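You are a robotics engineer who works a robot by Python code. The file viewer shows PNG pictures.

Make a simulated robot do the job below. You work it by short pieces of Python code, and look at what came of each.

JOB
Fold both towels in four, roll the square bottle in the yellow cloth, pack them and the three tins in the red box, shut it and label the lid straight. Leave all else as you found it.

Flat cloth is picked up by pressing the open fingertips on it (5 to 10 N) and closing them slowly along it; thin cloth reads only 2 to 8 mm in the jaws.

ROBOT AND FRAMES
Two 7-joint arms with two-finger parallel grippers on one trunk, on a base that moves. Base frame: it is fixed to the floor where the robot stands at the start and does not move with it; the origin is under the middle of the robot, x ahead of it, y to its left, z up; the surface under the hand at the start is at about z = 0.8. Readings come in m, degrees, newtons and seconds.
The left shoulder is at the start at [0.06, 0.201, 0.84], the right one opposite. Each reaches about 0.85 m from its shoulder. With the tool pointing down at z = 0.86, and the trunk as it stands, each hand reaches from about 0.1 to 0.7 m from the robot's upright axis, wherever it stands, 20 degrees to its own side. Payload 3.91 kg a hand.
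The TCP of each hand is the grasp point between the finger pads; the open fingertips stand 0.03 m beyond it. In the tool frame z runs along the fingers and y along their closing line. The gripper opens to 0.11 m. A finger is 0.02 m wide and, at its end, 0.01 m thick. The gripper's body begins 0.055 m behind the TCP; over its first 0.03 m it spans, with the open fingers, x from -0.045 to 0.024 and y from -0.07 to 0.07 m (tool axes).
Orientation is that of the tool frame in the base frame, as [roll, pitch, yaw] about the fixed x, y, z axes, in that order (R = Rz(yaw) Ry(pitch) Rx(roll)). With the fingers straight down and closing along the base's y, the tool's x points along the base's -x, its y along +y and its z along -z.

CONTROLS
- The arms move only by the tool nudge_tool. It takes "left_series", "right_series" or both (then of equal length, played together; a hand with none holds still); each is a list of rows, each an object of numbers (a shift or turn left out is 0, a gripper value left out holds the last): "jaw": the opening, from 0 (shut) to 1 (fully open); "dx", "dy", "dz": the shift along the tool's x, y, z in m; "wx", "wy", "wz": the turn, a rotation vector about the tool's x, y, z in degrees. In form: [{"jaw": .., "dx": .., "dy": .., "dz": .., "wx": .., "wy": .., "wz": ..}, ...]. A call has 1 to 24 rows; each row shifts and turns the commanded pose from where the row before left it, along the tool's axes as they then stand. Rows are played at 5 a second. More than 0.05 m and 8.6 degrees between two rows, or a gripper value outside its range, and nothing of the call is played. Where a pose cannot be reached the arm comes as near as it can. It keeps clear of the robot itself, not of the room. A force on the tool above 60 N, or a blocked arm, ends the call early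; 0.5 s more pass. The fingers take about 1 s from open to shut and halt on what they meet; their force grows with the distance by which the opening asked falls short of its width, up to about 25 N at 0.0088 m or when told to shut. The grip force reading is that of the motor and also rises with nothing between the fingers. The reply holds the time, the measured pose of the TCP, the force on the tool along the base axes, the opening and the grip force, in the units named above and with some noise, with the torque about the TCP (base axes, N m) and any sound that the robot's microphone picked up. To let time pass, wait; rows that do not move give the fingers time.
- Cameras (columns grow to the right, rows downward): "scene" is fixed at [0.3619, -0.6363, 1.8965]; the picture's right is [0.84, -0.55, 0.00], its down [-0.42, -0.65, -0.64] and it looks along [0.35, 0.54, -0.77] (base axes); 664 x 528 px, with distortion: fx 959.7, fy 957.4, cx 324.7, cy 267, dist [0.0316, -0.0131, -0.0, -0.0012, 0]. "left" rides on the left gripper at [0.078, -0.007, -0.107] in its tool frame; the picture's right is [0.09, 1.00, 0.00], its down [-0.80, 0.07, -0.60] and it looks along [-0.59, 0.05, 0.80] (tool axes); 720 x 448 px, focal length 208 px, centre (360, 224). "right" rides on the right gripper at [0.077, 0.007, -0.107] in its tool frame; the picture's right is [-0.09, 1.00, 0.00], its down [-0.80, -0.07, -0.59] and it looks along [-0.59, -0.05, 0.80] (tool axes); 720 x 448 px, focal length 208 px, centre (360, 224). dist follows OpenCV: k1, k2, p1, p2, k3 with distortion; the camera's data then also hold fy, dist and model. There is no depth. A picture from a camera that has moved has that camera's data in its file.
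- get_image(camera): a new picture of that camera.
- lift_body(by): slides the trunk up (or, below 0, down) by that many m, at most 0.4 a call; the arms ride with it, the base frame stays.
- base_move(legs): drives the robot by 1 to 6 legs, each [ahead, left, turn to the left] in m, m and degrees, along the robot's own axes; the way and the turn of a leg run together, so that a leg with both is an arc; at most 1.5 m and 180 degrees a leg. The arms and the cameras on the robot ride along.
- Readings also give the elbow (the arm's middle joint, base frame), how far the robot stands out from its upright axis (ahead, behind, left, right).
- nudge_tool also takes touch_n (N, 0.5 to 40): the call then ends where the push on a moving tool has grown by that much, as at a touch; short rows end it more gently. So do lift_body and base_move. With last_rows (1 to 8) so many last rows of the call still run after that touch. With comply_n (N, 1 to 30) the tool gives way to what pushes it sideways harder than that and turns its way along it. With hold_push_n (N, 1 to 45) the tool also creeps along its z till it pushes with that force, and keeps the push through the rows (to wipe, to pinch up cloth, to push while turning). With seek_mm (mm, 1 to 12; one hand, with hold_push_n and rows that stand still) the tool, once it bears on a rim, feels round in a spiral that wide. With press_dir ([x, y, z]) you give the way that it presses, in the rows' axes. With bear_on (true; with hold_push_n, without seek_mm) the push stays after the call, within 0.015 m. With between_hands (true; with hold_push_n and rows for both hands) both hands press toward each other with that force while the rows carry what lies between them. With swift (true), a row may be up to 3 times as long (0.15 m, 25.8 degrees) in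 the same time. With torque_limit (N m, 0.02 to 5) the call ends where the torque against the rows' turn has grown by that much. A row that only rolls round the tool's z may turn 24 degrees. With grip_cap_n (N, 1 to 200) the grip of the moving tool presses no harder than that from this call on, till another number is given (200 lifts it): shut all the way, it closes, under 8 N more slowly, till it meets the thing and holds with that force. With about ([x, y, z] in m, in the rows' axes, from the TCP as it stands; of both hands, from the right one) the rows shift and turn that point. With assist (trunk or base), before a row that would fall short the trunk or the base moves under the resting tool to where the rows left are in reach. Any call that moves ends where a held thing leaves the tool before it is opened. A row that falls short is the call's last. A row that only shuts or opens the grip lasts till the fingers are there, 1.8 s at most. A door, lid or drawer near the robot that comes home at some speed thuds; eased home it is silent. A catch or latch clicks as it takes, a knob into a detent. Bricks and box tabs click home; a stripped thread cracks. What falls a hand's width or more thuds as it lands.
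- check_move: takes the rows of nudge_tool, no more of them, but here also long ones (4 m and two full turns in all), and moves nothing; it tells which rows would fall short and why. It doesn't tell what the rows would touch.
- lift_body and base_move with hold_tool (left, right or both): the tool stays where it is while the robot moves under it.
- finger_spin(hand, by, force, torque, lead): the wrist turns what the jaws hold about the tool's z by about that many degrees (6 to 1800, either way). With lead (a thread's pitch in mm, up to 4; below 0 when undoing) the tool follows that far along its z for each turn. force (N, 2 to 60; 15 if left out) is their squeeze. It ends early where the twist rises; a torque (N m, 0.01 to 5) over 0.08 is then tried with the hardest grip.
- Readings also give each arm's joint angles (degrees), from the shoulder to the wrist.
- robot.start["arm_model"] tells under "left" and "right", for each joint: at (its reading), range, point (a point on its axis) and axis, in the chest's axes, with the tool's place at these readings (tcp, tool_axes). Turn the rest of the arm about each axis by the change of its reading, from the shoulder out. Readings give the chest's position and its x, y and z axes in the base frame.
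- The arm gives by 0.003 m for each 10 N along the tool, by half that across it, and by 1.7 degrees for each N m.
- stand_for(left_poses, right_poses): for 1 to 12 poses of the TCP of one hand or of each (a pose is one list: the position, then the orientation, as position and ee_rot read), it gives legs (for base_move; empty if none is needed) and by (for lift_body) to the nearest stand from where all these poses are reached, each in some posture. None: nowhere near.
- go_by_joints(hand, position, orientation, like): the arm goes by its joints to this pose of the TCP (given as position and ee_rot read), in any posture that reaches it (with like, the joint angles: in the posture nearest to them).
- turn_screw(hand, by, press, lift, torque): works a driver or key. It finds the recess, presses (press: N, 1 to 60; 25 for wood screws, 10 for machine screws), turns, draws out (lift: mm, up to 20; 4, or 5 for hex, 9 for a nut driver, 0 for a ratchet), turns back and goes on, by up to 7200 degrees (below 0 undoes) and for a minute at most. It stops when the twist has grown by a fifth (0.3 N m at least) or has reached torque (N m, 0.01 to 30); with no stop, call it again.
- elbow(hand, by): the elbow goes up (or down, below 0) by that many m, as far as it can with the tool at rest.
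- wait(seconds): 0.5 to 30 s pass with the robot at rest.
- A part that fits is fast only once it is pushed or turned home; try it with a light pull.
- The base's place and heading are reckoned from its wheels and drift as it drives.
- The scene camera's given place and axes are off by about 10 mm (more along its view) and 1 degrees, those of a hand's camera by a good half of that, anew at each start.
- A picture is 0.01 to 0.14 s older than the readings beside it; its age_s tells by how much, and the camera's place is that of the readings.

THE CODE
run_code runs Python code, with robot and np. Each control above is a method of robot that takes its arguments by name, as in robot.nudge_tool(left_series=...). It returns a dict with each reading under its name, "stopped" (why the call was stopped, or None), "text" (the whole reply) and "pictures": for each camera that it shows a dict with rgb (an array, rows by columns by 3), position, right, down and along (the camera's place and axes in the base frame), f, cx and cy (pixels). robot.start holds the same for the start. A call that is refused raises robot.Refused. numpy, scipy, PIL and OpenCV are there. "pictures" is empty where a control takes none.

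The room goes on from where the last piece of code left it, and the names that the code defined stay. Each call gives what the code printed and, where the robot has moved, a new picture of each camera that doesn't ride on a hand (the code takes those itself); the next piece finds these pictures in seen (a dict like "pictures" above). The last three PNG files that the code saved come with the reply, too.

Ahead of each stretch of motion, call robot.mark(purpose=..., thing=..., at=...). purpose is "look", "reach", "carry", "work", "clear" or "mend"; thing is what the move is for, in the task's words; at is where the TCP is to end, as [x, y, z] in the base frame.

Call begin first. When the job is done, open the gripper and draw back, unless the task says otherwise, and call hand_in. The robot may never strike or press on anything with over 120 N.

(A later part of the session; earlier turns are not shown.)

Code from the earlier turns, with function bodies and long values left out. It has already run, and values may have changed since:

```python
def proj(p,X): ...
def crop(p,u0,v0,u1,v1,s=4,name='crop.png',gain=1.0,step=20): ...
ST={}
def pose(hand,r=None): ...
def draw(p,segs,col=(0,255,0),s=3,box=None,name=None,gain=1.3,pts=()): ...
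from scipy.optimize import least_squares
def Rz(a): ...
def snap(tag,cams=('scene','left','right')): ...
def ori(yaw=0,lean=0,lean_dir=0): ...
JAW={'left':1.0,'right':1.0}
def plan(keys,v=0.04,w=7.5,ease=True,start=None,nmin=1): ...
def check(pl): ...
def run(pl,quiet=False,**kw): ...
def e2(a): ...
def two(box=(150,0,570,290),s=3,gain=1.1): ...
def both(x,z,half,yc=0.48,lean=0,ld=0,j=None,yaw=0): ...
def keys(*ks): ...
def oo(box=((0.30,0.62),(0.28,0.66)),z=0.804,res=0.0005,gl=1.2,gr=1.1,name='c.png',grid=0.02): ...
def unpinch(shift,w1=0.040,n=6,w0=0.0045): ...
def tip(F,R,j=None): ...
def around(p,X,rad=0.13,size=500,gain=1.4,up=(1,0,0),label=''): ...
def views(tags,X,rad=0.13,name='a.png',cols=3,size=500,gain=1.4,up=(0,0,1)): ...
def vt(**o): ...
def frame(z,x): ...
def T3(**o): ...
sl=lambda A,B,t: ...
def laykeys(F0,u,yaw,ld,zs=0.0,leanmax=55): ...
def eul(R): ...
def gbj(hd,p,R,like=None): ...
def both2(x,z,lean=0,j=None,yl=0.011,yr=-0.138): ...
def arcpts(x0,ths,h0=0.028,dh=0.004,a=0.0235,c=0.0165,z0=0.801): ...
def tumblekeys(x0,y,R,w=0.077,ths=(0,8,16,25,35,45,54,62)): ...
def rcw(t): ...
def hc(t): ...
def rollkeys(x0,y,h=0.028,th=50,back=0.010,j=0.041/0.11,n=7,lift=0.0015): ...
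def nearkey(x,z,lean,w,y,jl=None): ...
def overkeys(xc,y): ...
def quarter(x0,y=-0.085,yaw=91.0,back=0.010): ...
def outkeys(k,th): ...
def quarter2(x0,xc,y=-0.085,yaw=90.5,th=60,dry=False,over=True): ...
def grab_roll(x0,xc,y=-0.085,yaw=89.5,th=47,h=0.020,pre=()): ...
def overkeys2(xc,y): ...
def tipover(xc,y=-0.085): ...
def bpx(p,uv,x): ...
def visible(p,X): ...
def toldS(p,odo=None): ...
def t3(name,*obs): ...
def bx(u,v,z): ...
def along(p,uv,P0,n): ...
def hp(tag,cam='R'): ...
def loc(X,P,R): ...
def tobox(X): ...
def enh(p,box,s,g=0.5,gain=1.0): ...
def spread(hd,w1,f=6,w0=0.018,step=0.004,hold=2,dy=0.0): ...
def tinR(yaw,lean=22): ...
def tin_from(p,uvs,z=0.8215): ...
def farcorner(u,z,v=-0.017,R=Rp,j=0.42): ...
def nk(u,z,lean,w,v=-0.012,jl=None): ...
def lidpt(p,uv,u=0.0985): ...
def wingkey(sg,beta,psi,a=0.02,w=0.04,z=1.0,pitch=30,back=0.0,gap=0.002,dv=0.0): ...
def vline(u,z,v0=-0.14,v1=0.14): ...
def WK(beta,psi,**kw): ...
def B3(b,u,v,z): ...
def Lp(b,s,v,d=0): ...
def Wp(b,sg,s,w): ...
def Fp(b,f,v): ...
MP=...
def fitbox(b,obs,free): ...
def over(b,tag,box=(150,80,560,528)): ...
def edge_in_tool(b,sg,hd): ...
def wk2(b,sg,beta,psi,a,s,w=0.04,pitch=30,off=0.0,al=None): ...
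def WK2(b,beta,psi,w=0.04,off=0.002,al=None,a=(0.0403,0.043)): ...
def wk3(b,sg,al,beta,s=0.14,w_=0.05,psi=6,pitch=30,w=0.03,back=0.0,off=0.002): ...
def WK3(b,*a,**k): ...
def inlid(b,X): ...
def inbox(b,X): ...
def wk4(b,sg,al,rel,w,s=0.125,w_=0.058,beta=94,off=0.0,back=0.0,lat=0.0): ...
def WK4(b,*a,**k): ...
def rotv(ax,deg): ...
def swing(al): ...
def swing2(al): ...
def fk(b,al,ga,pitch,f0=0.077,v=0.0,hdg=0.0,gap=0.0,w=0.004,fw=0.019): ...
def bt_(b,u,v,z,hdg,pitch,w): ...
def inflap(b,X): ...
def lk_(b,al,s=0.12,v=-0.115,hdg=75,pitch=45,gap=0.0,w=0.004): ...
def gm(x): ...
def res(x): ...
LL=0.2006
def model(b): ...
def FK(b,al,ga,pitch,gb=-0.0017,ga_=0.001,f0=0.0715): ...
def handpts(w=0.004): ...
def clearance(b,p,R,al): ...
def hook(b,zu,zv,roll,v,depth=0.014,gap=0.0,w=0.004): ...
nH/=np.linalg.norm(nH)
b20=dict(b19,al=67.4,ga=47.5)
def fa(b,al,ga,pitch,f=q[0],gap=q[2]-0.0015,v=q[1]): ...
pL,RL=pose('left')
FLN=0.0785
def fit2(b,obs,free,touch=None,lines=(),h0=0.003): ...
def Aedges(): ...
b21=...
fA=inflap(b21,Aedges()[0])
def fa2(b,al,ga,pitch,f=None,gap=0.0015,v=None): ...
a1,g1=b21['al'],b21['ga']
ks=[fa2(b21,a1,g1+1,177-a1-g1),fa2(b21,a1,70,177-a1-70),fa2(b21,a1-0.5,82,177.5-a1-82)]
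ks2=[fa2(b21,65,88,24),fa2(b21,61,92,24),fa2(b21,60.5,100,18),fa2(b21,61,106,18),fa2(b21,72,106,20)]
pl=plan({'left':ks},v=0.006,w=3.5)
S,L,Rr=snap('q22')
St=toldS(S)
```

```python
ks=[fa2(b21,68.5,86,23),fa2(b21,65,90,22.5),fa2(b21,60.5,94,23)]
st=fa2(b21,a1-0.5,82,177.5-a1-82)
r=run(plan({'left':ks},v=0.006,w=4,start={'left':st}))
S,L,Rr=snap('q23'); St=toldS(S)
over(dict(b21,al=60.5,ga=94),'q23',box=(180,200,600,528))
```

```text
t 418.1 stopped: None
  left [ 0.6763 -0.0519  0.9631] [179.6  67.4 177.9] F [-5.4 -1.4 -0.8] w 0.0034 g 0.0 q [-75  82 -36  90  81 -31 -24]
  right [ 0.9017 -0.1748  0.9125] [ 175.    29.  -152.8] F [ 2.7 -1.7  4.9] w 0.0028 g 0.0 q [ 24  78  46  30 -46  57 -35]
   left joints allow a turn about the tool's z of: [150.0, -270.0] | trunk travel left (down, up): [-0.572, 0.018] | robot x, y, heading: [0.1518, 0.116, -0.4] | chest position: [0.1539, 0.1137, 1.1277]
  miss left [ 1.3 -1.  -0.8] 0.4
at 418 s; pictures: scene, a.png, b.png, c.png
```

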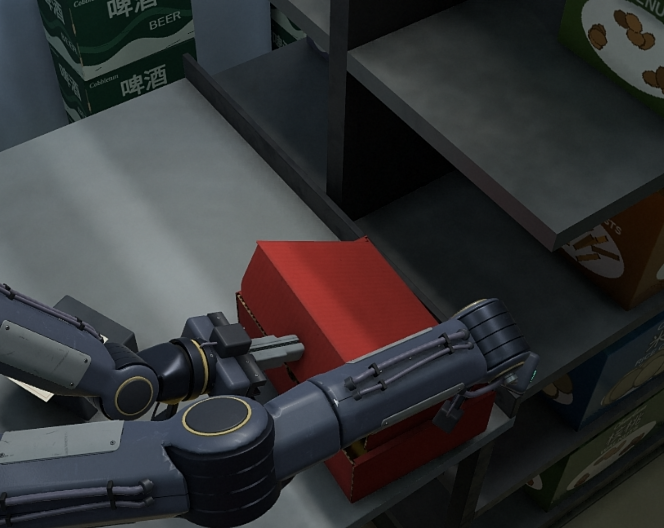

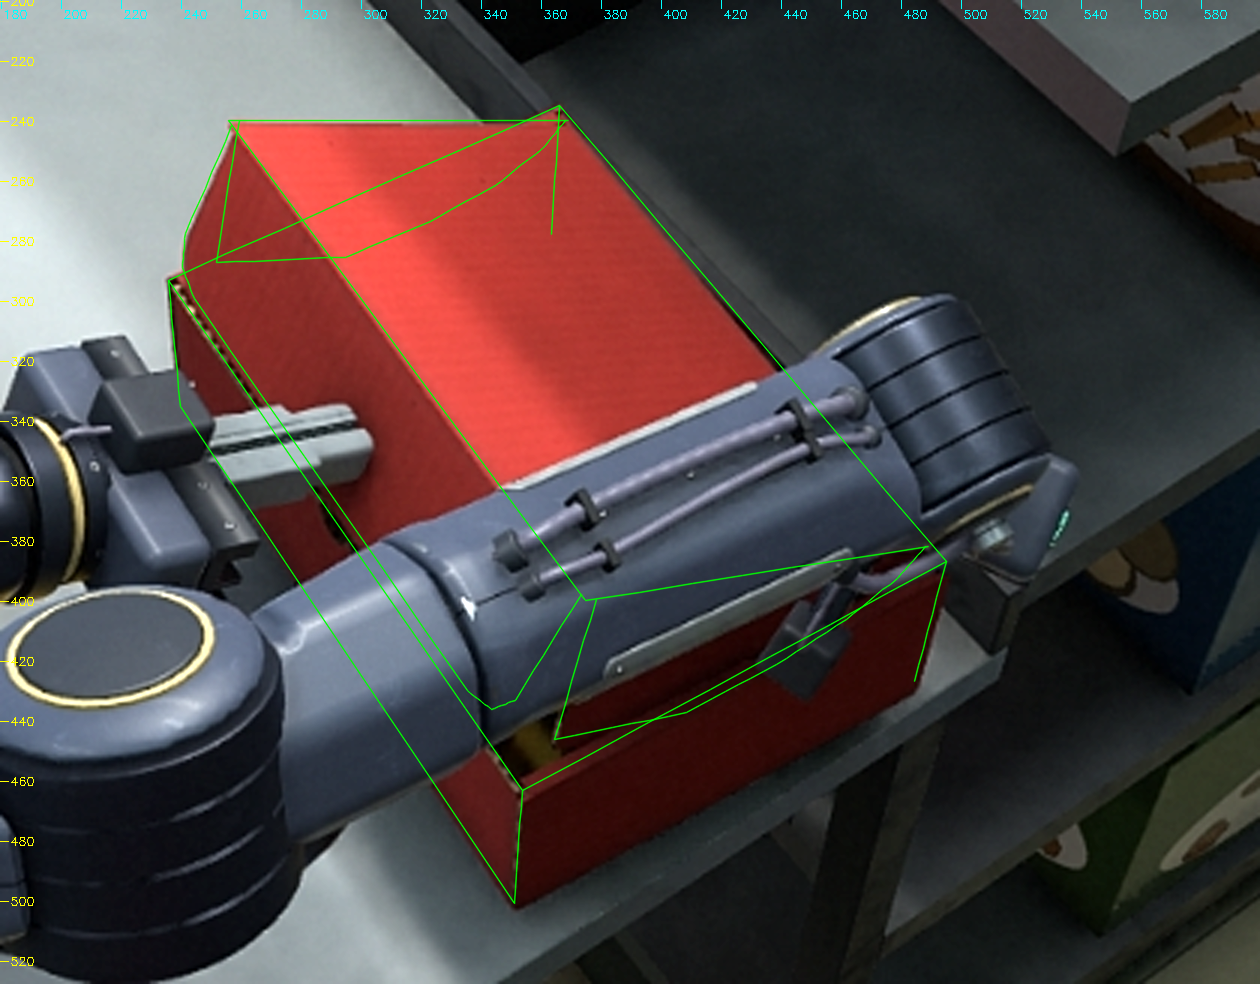

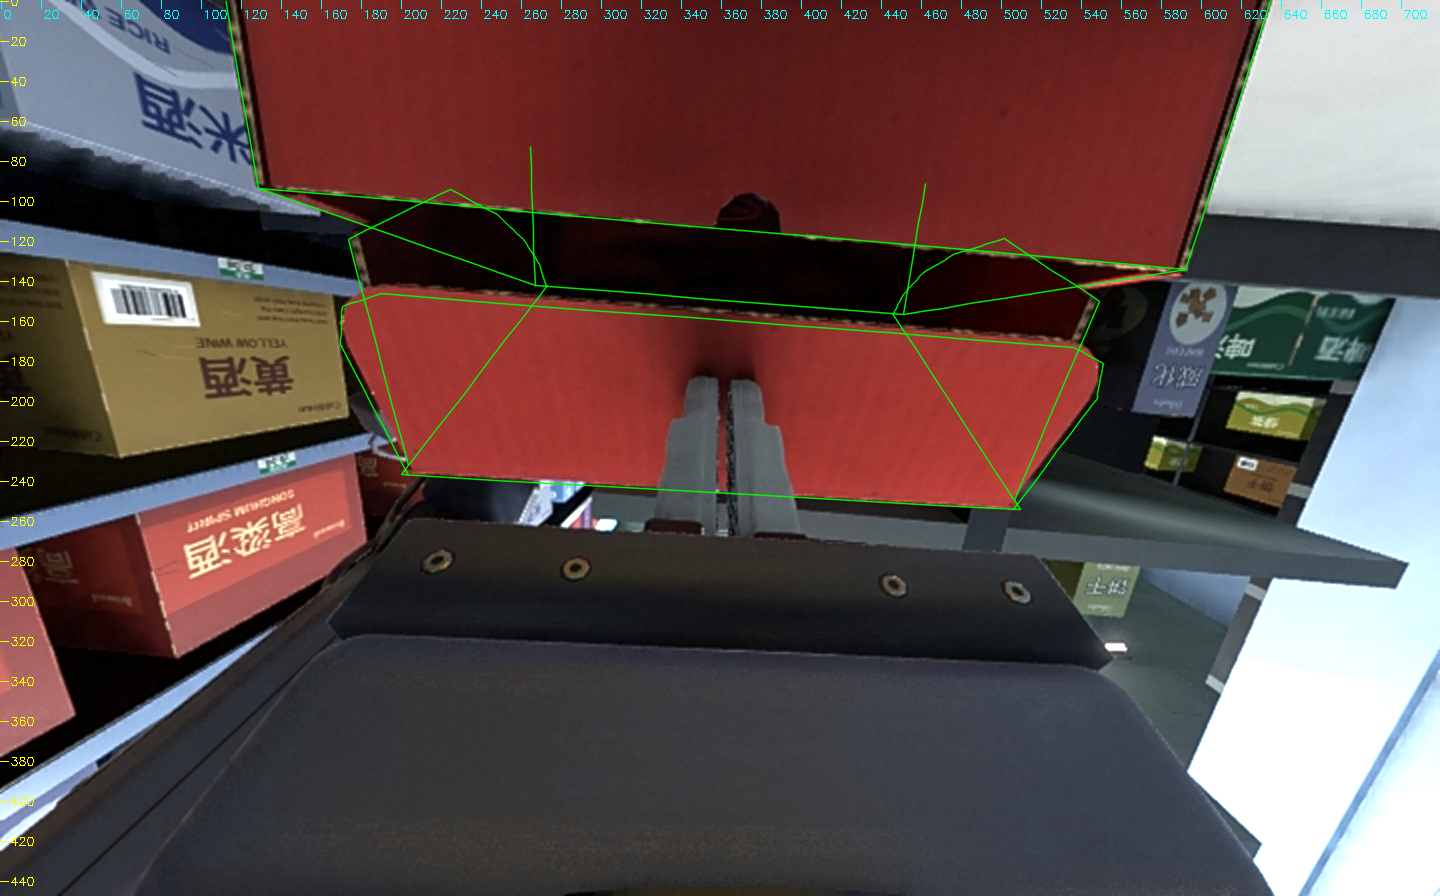

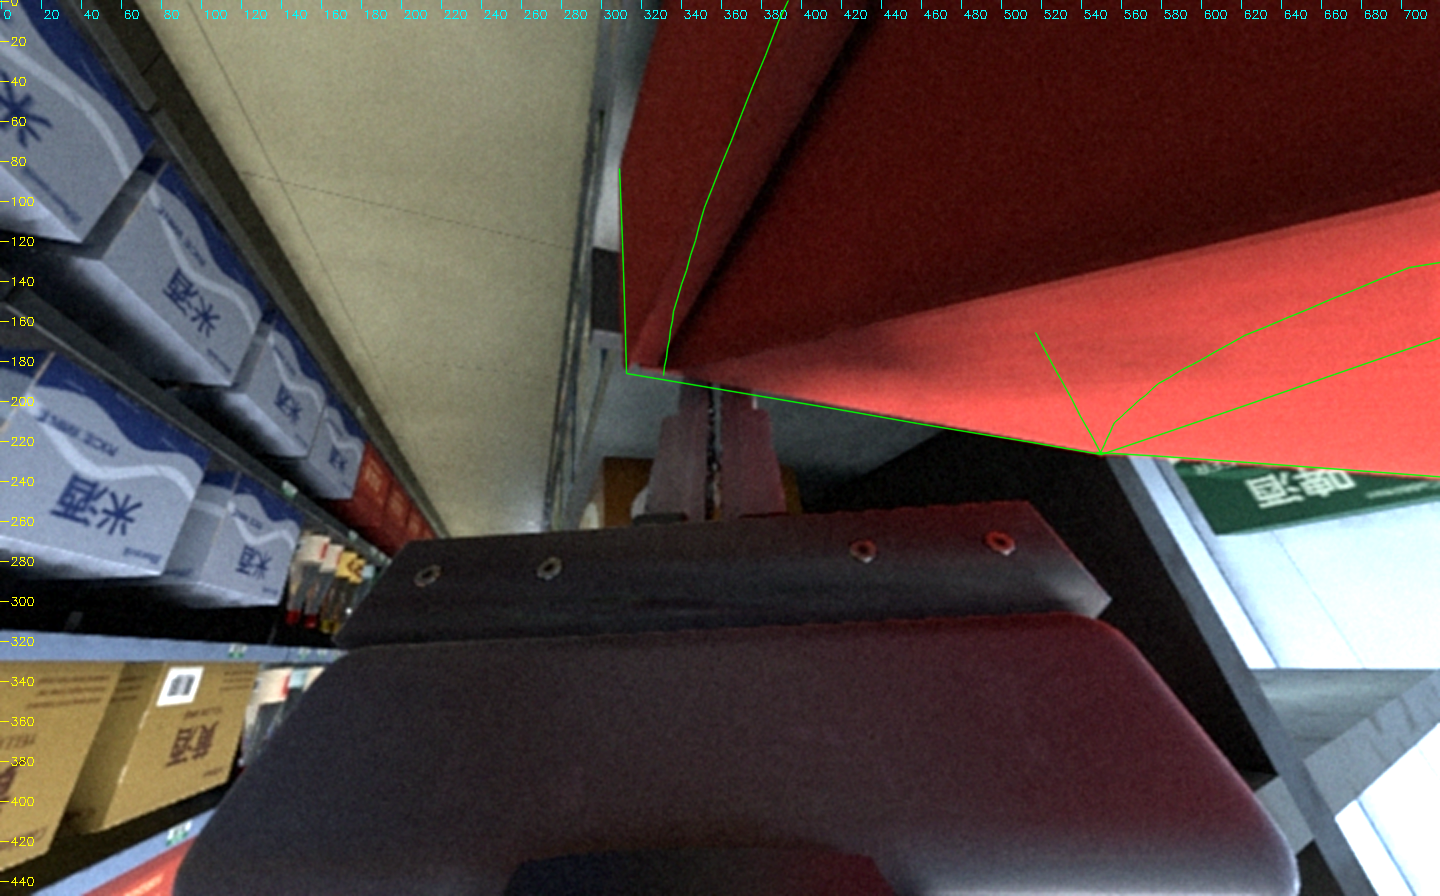

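```python
st=ks[-1]
ks=[fa2(b21,60.5,100,16.5),fa2(b21,62,105.5,9.5)]
ks2=[fa2(b21,67,105.5,5),fa2(b21,72,105.5,5)]
c=check(plan({'left':ks+ks2},v=0.006,w=4))
for k in ks+ks2: print(inbox(b21,k[0]+k[1]@[0.01,0,0.03]).round(4),'cam',inbox(b21,k[0]+k[1]@[0.097,0,-0.107]).round(3))
if 'every row is in reach' in c['text']: r=run(plan({'left':ks},v=0.005,w=4,start={'left':st}))
S,L,Rr=snap('q24'); St=toldS(S)
b24=dict(b21,al=62,ga=105.5)
draw(St,model(b24),s=5,box=(210,220,420,480),name='a.png',gain=1.6); draw(L,model(b24),s=2,name='b.png',gain=1.5); crop(St,220,230,320,400,s=7,name='c.png',gain=2.0,step=10)
```

```text
11 rows; check: every row is in reach
[-0.0951 -0.0016  0.9404] cam [-0.251 -0.002  0.896]
[-0.091  -0.0016  0.9335] cam [-0.24  -0.002  0.87 ]
[-0.0937 -0.0016  0.9166] cam [-0.238 -0.002  0.842]
[-0.0957 -0.0016  0.8996] cam [-0.24  -0.002  0.825]
t 419.3 stopped: None
  left [ 0.6819 -0.0519  0.9482] [-179.3   81.1  179.2] F [-6.1 -1.2 -1. ] w 0.0035 g 0.0 q [-77  93 -39  87  76 -44 -11]
  right [ 0.9016 -0.1747  0.9125] [ 175.    29.  -152.8] F [ 3.  -1.9  4.6] w 0.0028 g 0.0 q [ 24  78  46  30 -46  57 -35]
   left joints allow a turn about the tool's z of: [20.0, -260.0] | trunk travel left (down, up): [-0.572, 0.018] | robot x, y, heading: [0.1518, 0.116, -0.4] | chest position: [0.1538, 0.1137, 1.1277]
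  miss left [ 1.6 -0.8 -0.1] 0.7
at 419 s; pictures: scene, a.png, b.png, c.png
```

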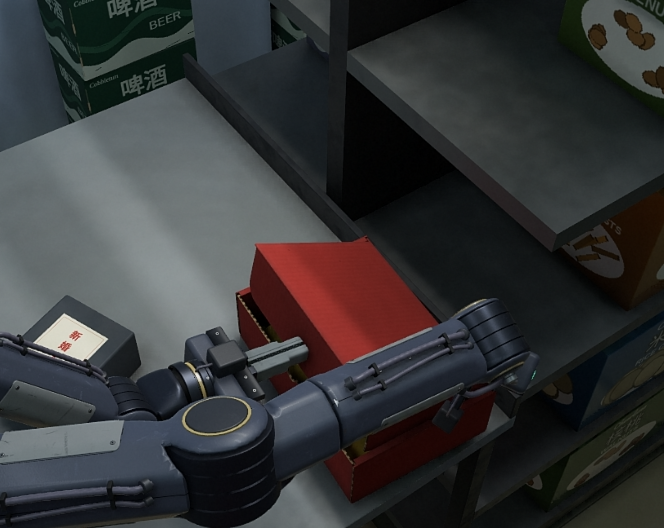

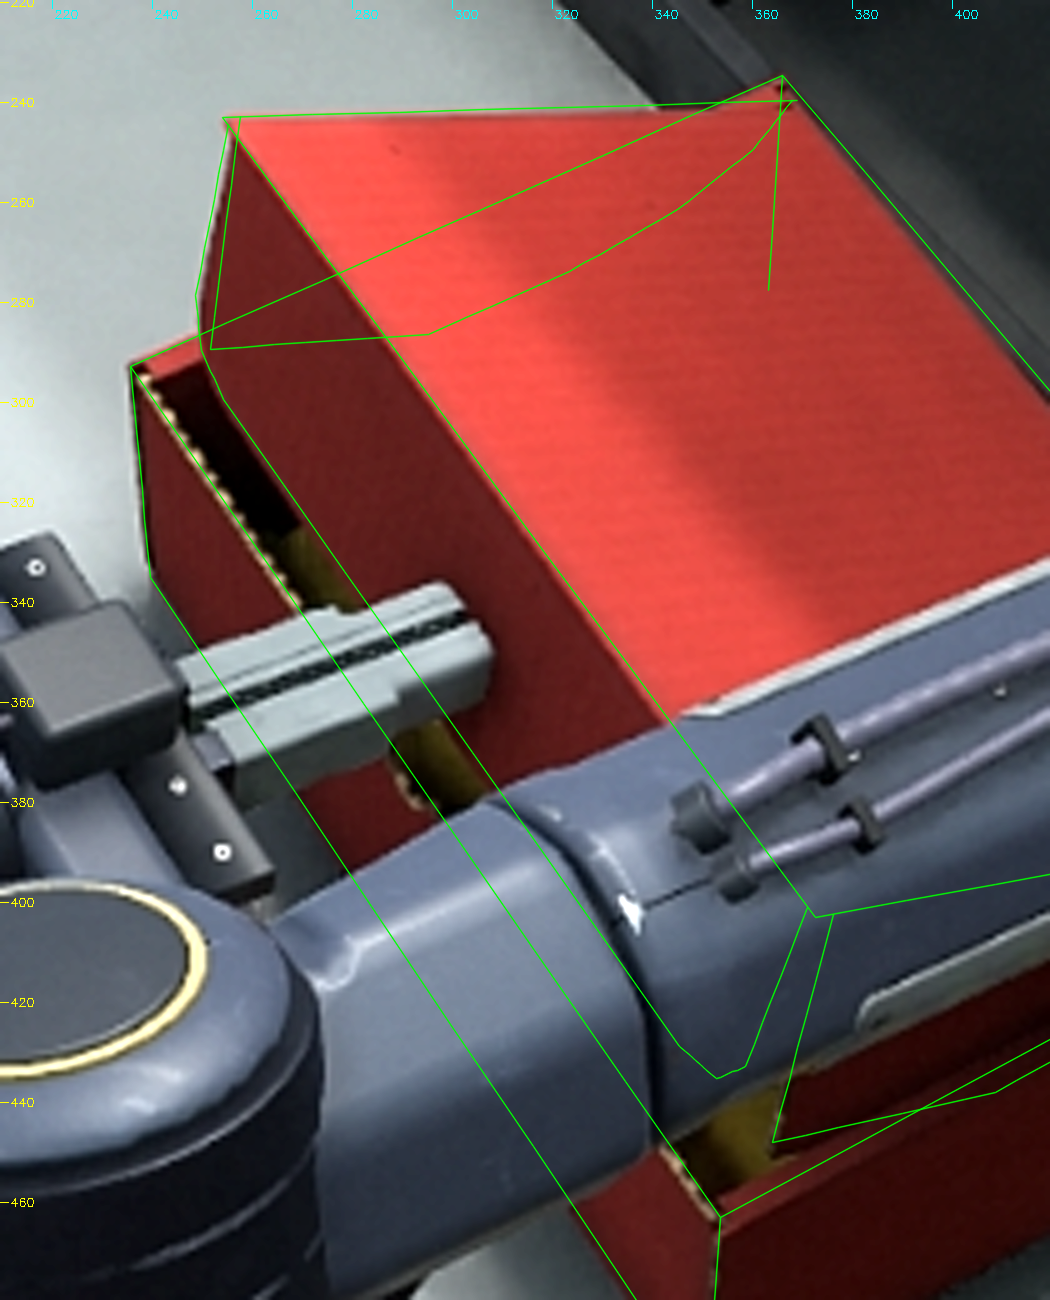

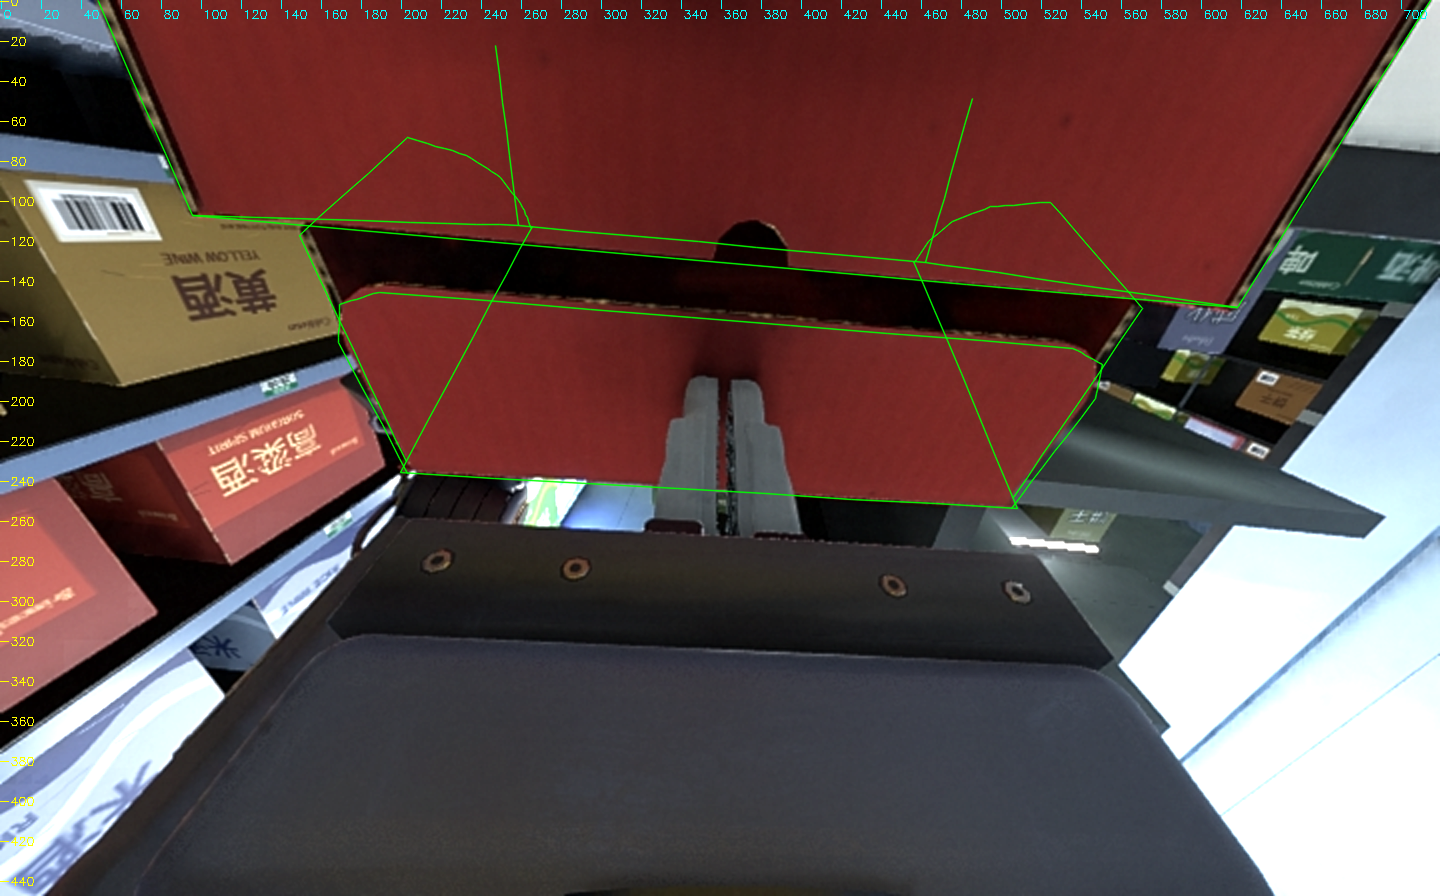

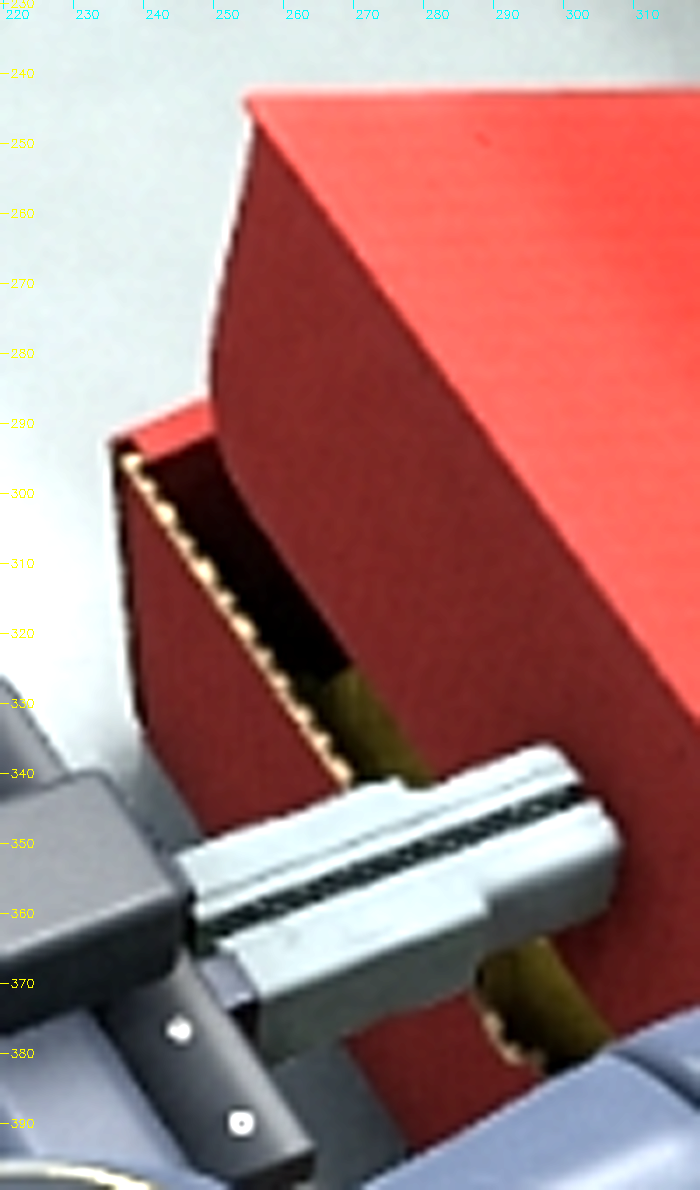

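```python
r=run(plan({'left':ks2},v=0.006,w=3,start={'left':ks[-1]}))
S,L,Rr=snap('q25'); St=toldS(S)
b25=dict(b21,al=72,ga=105.5)
draw(St,model(b25),s=5,box=(210,220,420,480),name='a.png',gain=1.6); draw(L,model(b25),s=2,name='b.png',gain=1.5); crop(St,220,230,320,400,s=7,name='c.png',gain=2.0,step=10)
```

```text
t 421.3 stopped: None
  left [ 0.6758 -0.0516  0.9119] [-178.    85.9 -179.7] F [-8.3 -0.7  0.1] w 0.0035 g 0.0 q [-73  98 -33  83  73 -55  -8]
  right [ 0.9013 -0.1747  0.9124] [ 175.    29.  -152.8] F [ 2.4 -1.8  4.2] w 0.0028 g 0.1 q [ 24  78  46  30 -46  57 -35]
   left joints allow a turn about the tool's z of: [20.0, -250.0] | trunk travel left (down, up): [-0.572, 0.018] | robot x, y, heading: [0.1518, 0.116, -0.4] | chest position: [0.1536, 0.1138, 1.1278]
  miss left [ 1.3 -0.7 -0.2] 0.9
at 421 s; pictures: scene, a.png, b.png, c.png
```

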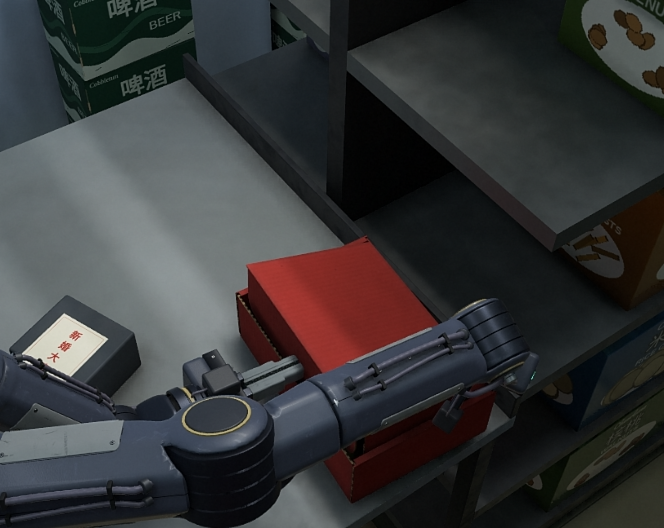

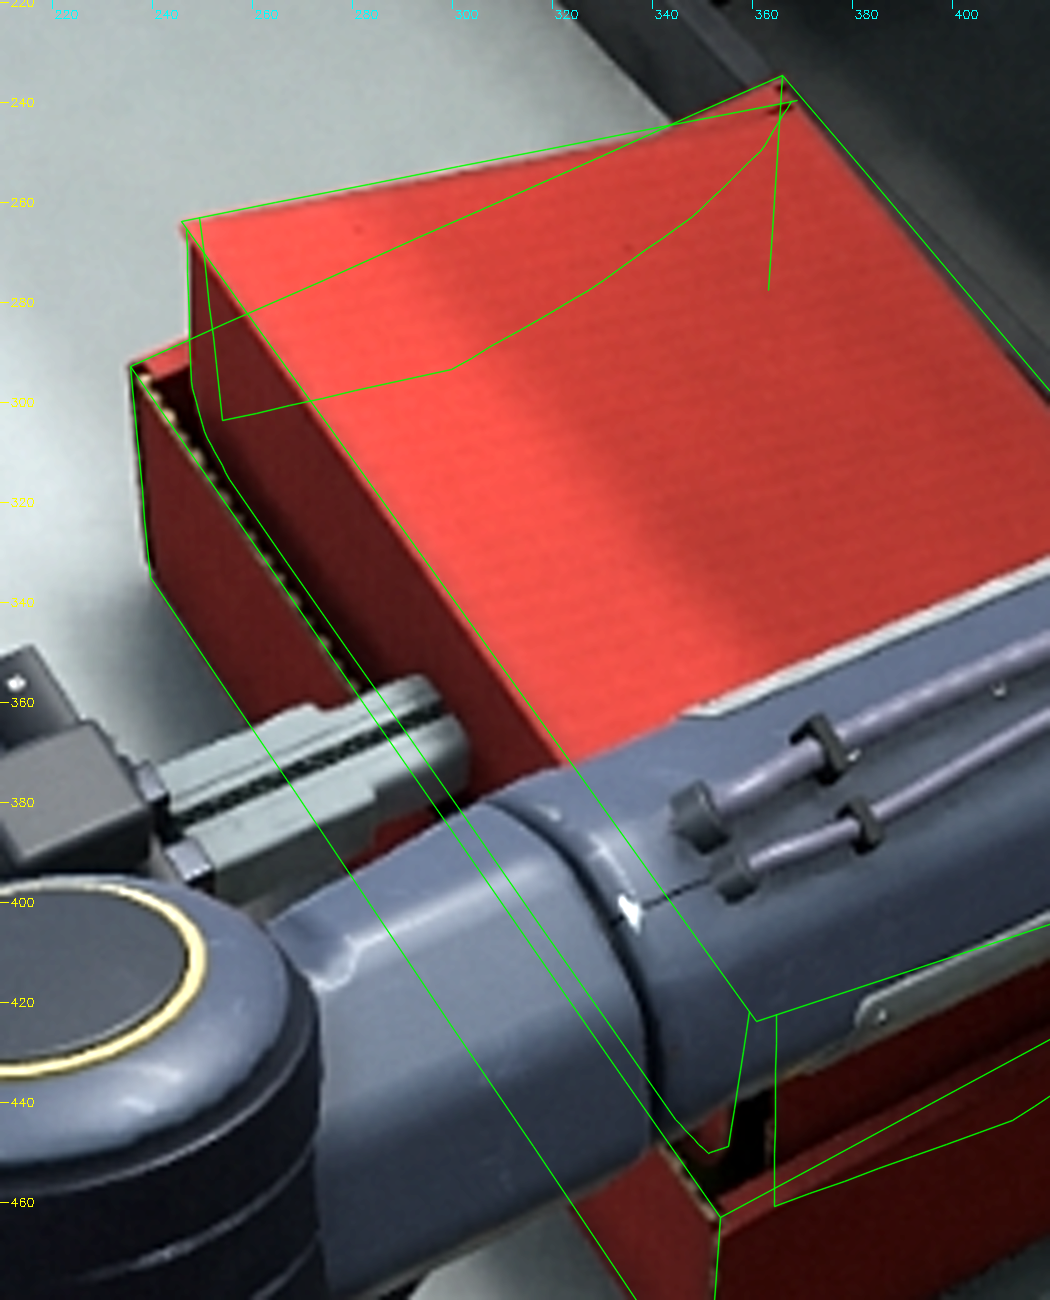

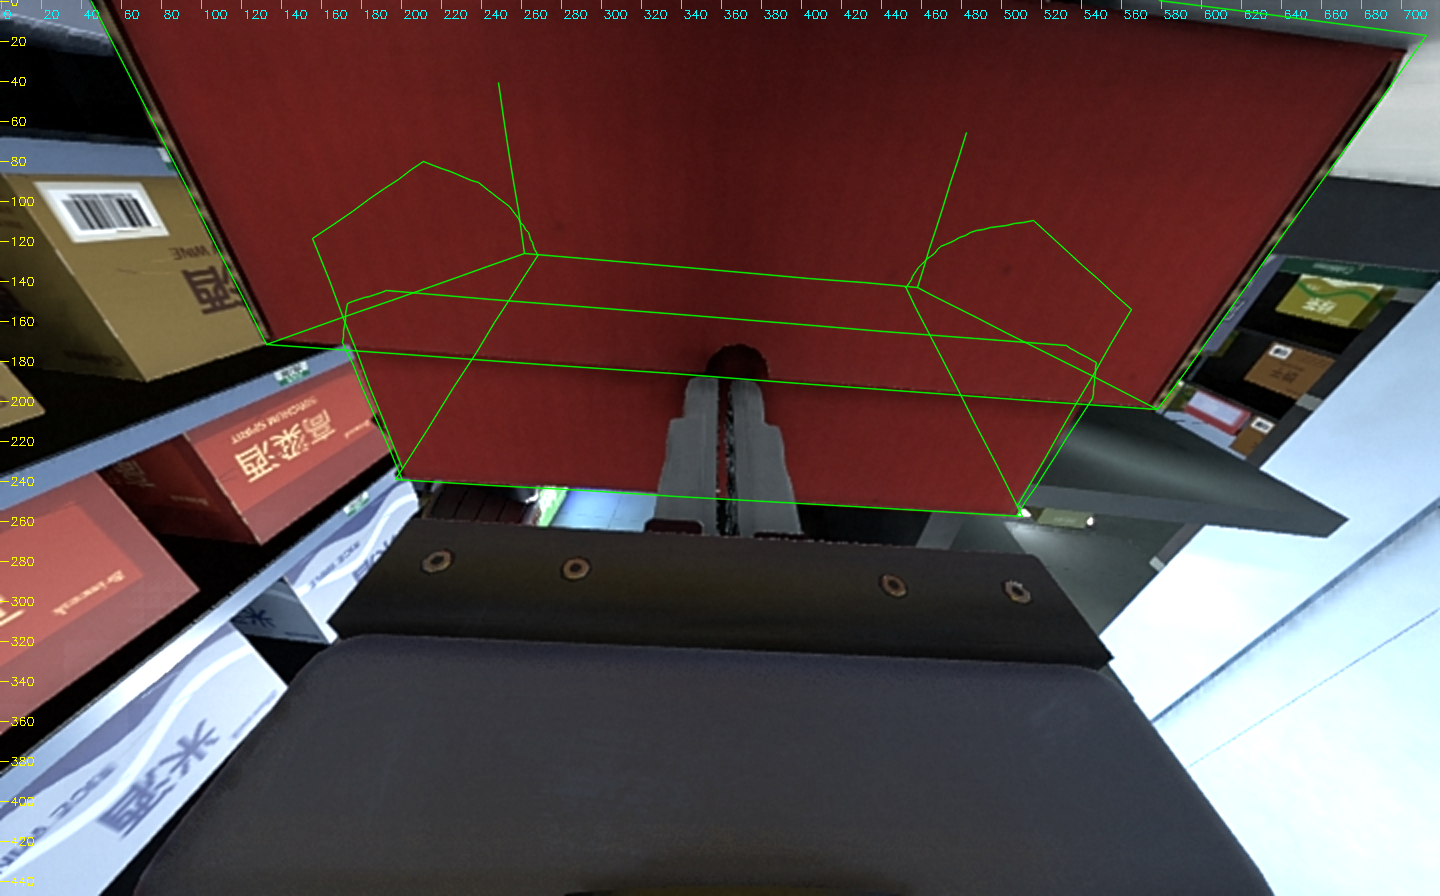

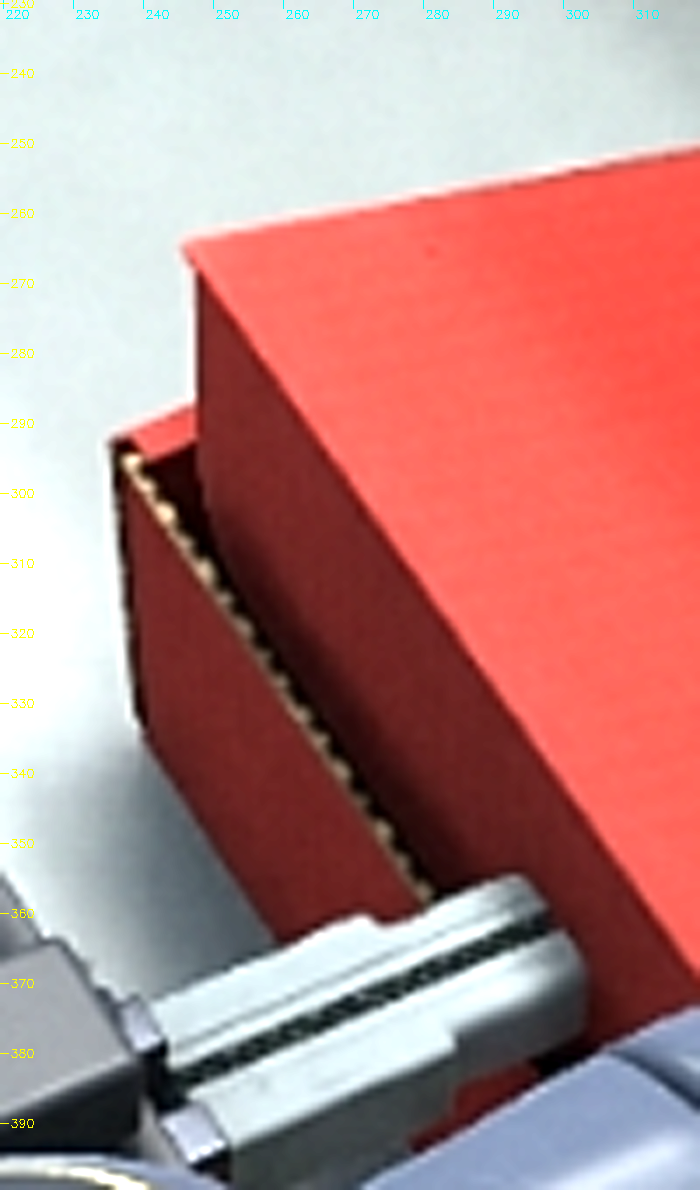

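```python
def ak(b,al,pitch=38,s=0.182,gap=0.0,v=0.0,hdg=-6):
    c=dict(b,al=al); h=b['yaw']+hdg; R=ori(h,90-pitch,h); n=Lp(c,0,0,-1)-Lp(c,0,0,0)
    return tip(Lp(c,s,v,-0.0015-gap)-R[:,0]*0.0095,R,0.004/0.11)
pL,RL=pose('left'); pR,RR=pose('right'); Ub=Rz(b25['yaw'])@np.array([1.,0,0])
rel=(pL-Ub*0.016+[0,0,0.001],RL,JAW['left'])
preA=ak(b25,72.3,gap=0.010)
A1=bt_(b25,-0.122,0,0.945,-2,15,0.004); A2=bt_(b25,-0.108,0,0.978,-4,30,0.004)
B1=(pR-RR[:,2]*0.03+nH*0.008,RR,JAW['right']); B2=bt_(b25,0.06,-0.17,0.965,35,50,0.006); B3_=bt_(b25,-0.03,-0.2,0.985,38,38,0.012)
pl=plan({'left':[A1,A2,preA],'right':[B1,B2,B3_]},v=0.028,w=7,start={'left':rel,'right':(pR,RR,JAW['right'])}); 
check(plan({'left':[rel,A1,A2,preA],'right':[(None,None),B1,B2,B3_]},v=0.028,w=7))
for a,b_ in zip(pl['left'],pl['right']): print(inbox(b25,a[0]+a[1]@[0.01,0,0.03]).round(3),inbox(b25,a[0]+a[1]@[-0.01,0,0.03]).round(3),'|',inbox(b25,b_[0]+0.03*b_[1][:,2]).round(3),np.round(clearance(b25,b_[0],b_[1],72),3))
print('crease',inbox(b25,Lp(b25,LL,0)))
```

```text
10 rows; check: every row is in reach
[-0.11  -0.002  0.901] [-0.109 -0.002  0.921] | [ 0.117 -0.109  0.886] [0.026 0.04 ]
[-0.117 -0.001  0.914] [-0.114 -0.001  0.934] | [ 0.117 -0.111  0.896] [0.03 0.03]
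[-0.124  0.     0.933] [-0.119 -0.     0.953] | [ 0.114 -0.117  0.913] [0.039 0.028]
[-0.124  0.     0.948] [-0.118 -0.     0.967] | [ 0.107 -0.128  0.93 ] [0.049 0.029]
[-0.121  0.     0.96 ] [-0.113 -0.     0.979] | [ 0.091 -0.145  0.946] [0.061 0.039]
[-0.116  0.     0.968] [-0.107 -0.     0.986] | [ 0.072 -0.162  0.959] [0.071 0.053]
[-0.11   0.     0.969] [-0.1   -0.     0.986] | [ 0.053 -0.174  0.968] [0.067 0.076]
[-0.101  0.     0.968] [-0.091 -0.001  0.985] | [ 0.032 -0.183  0.975] [0.063 0.1  ]
[-0.09   0.     0.966] [-0.078 -0.001  0.983] | [ 0.008 -0.191  0.98 ] [0.056 0.126]
[-0.076  0.     0.963] [-0.064 -0.001  0.979] | [-0.018 -0.198  0.984] [0.051 0.154]
[-0.069  0.     0.96 ] [-0.057 -0.001  0.976] | [-0.03  -0.2    0.985] [0.054 0.167]
crease [-0.0894 -0.      0.9566]
at 421 s; pictures: scene
```

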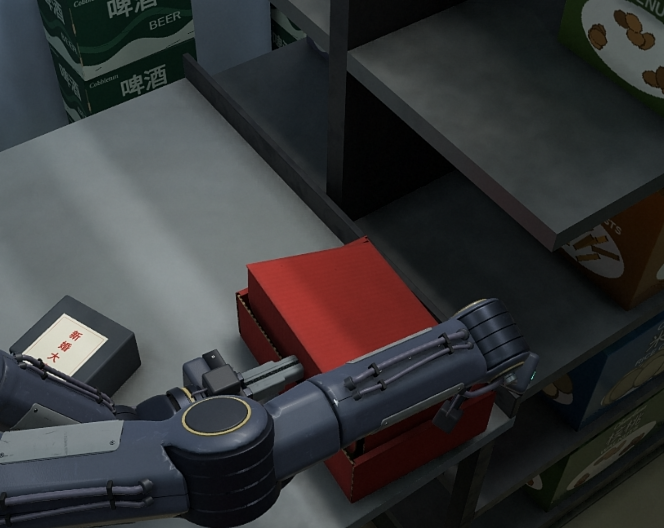

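```python
robot.mark(purpose='clear',thing='front flap of the lid',at=[float(x) for x in rel[0]])
r=run(plan({'left':[rel]},v=0.007))
S,L,Rr=snap('q26'); St=toldS(S)
draw(St,model(dict(b25,ga=101.5)),s=5,box=(210,220,420,480),name='a.png',gain=1.6); draw(L,model(dict(b25,ga=101.5)),s=2,name='b.png',gain=1.5)
```

```text
t 422.6 stopped: None
  left [ 0.6618 -0.0507  0.9125] [-179.1   85.6  179.2] F [-3.2 -1.9 -2.2] w 0.0035 g 0.1 q [-74  98 -32  86  74 -56  -8]
  right [ 0.9016 -0.1744  0.9119] [ 175.    28.9 -152.8] F [ 2.  -1.1  3.9] w 0.0029 g 0.0 q [ 24  78  46  31 -46  57 -35]
   left joints allow a turn about the tool's z of: [10.0, -250.0] | trunk travel left (down, up): [-0.572, 0.018] | robot x, y, heading: [0.1519, 0.116, -0.4] | chest position: [0.1543, 0.1136, 1.1278]
  miss left [ 2.   0.4 -0.4] 0.3
at 423 s; pictures: scene, a.png, b.png
```

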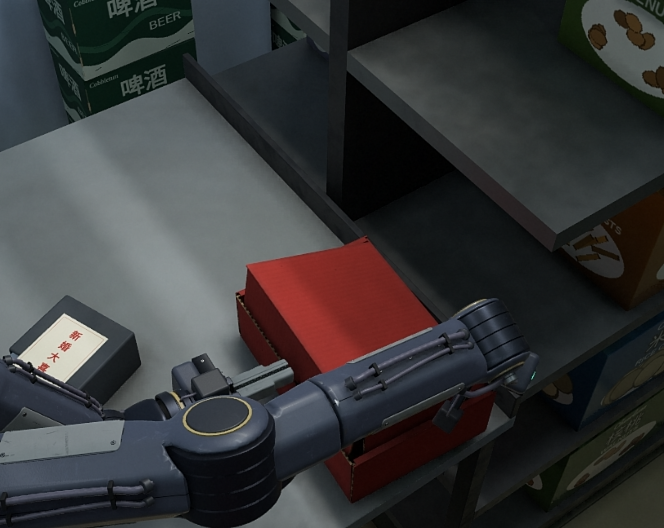

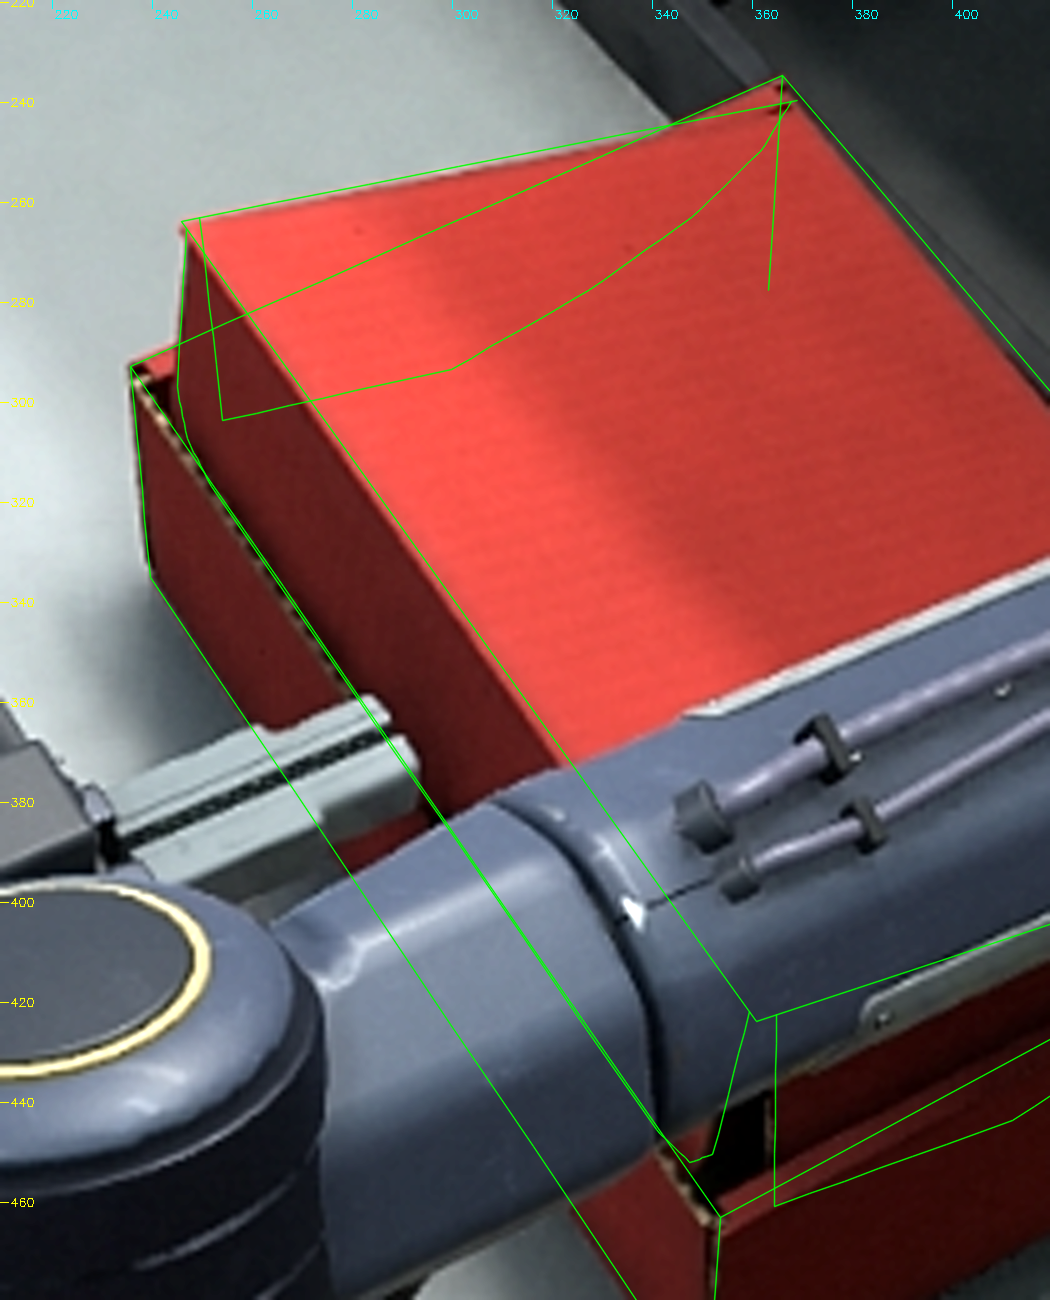

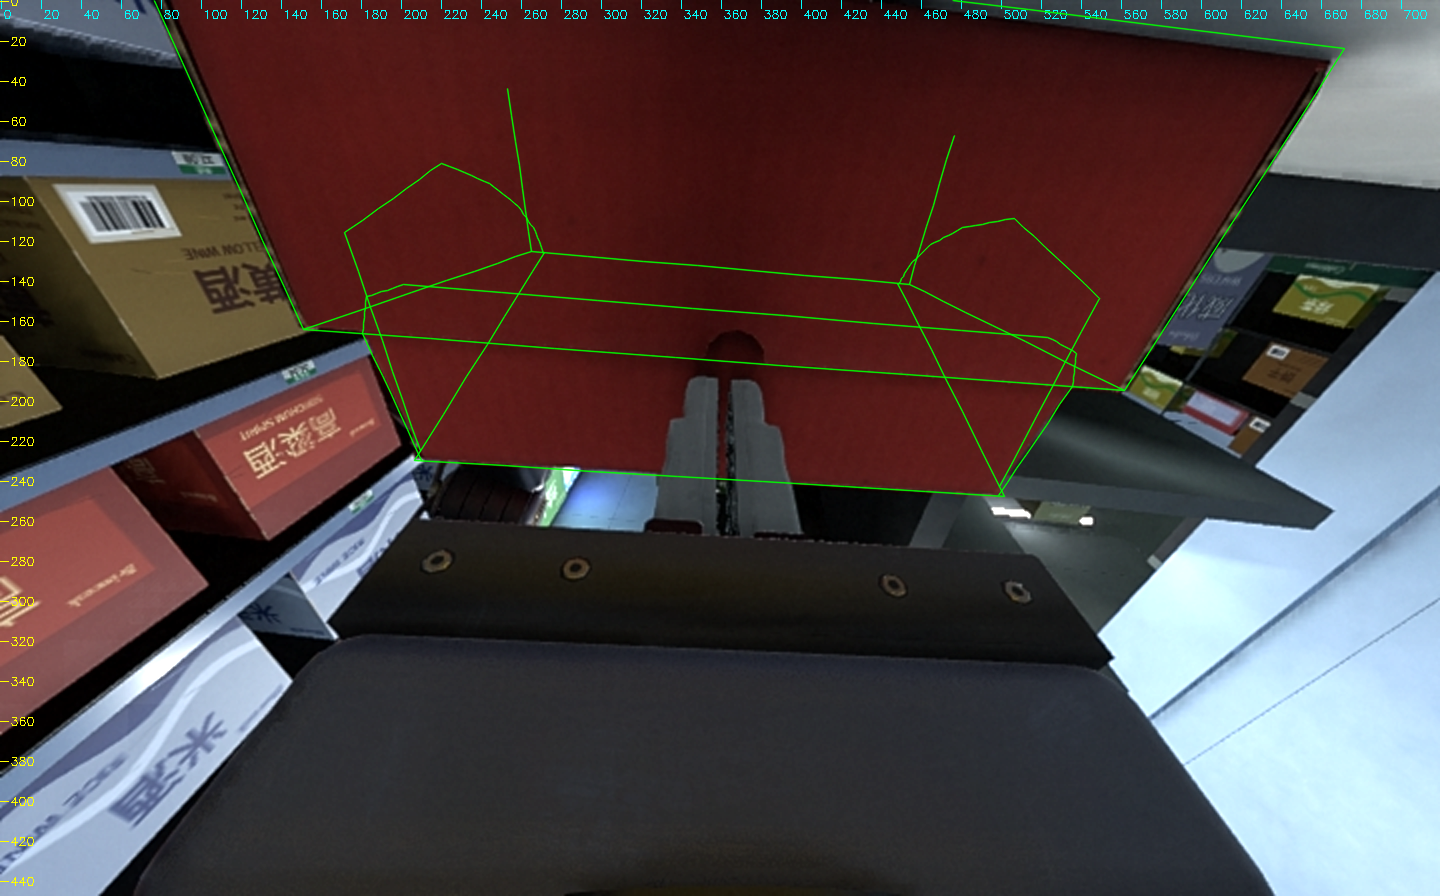

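```python
robot.mark(purpose='reach',thing='lid',at=[float(x) for x in preA[0]])
pR,RR=pose('right'); B1=(pR-RR[:,2]*0.03+nH*0.008,RR,JAW['right'])
r=run(plan({'left':[A1,A2,preA],'right':[B1,B2,B3_]},v=0.028,w=7))
if not r['stopped']:
    f0=np.array(r['left_force'])
    robot.mark(purpose='work',thing='lid',at=[float(x) for x in ak(b25,90)[0]])
    pl=plan({'left':[ak(b25,72.3),ak(b25,78),ak(b25,84),ak(b25,90,gap=-0.003)]},v=0.006,w=4)
    r=run(pl,touch_n=12)
    print('push',np.array(r['left_force'])-f0,'tip edge',inbox(b25,pose('left')[0]+pose('left')[1]@[0.0095,0,0.03]))
S,L,Rr=snap('q27'); St=toldS(S)
over(dict(b25,al=90,ga=90),'q27',box=(180,200,600,528))
```

```text
t 425.0 stopped: None
  left [ 0.7139 -0.0483  0.9869] [179.8  52.2 172.2] F [-1.  -1.4 -1.6] w 0.0035 g 0.1 q [-60  69 -26  84  95 -22 -61]
  right [ 0.7433 -0.2649  1.0028] [ 179.6   51.7 -144.3] F [-0.2  0.5  0.6] w 0.0122 g 0.0 q [ 70  58  68  84 -36  35 -52]
   left joints allow a turn about the tool's z of: [110.0, -280.0] | right joints allow a turn about the tool's z of: [280.0, -140.0] | trunk travel left (down, up): [-0.572, 0.018] | robot x, y, heading: [0.1518, 0.116, -0.4] | chest position: [0.1539, 0.1134, 1.1278]
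  miss left [0.7 0.3 0.1] 0.3
  miss right [-0.9  1.1 -0.7] 0.5
t 428.3 stopped: None
  left [ 0.7003 -0.0494  0.9201] [-179.9   51.6  172.4] F [-1.4 -1.2  1. ] w 0.0035 g 0.1 q [-62  79 -30  85  82 -19 -40]
  right [ 0.7434 -0.2652  1.0025] [ 179.5   51.7 -144.4] F [-0.3  0.5  0.4] w 0.0122 g 0.1 q [ 70  58  68  84 -36  36 -52]
   left joints allow a turn about the tool's z of: [360.0, -280.0] | trunk travel left (down, up): [-0.572, 0.018] | robot x, y, heading: [0.1518, 0.116, -0.4] | chest position: [0.1537, 0.1133, 1.128]
  miss left [-0.8 -1.2  1. ] 0.4
push [-0.4  0.2  2.6] tip edge [-0.0815 -0.0012  0.894 ]
at 428 s; pictures: scene, a.png, b.png, c.png
```

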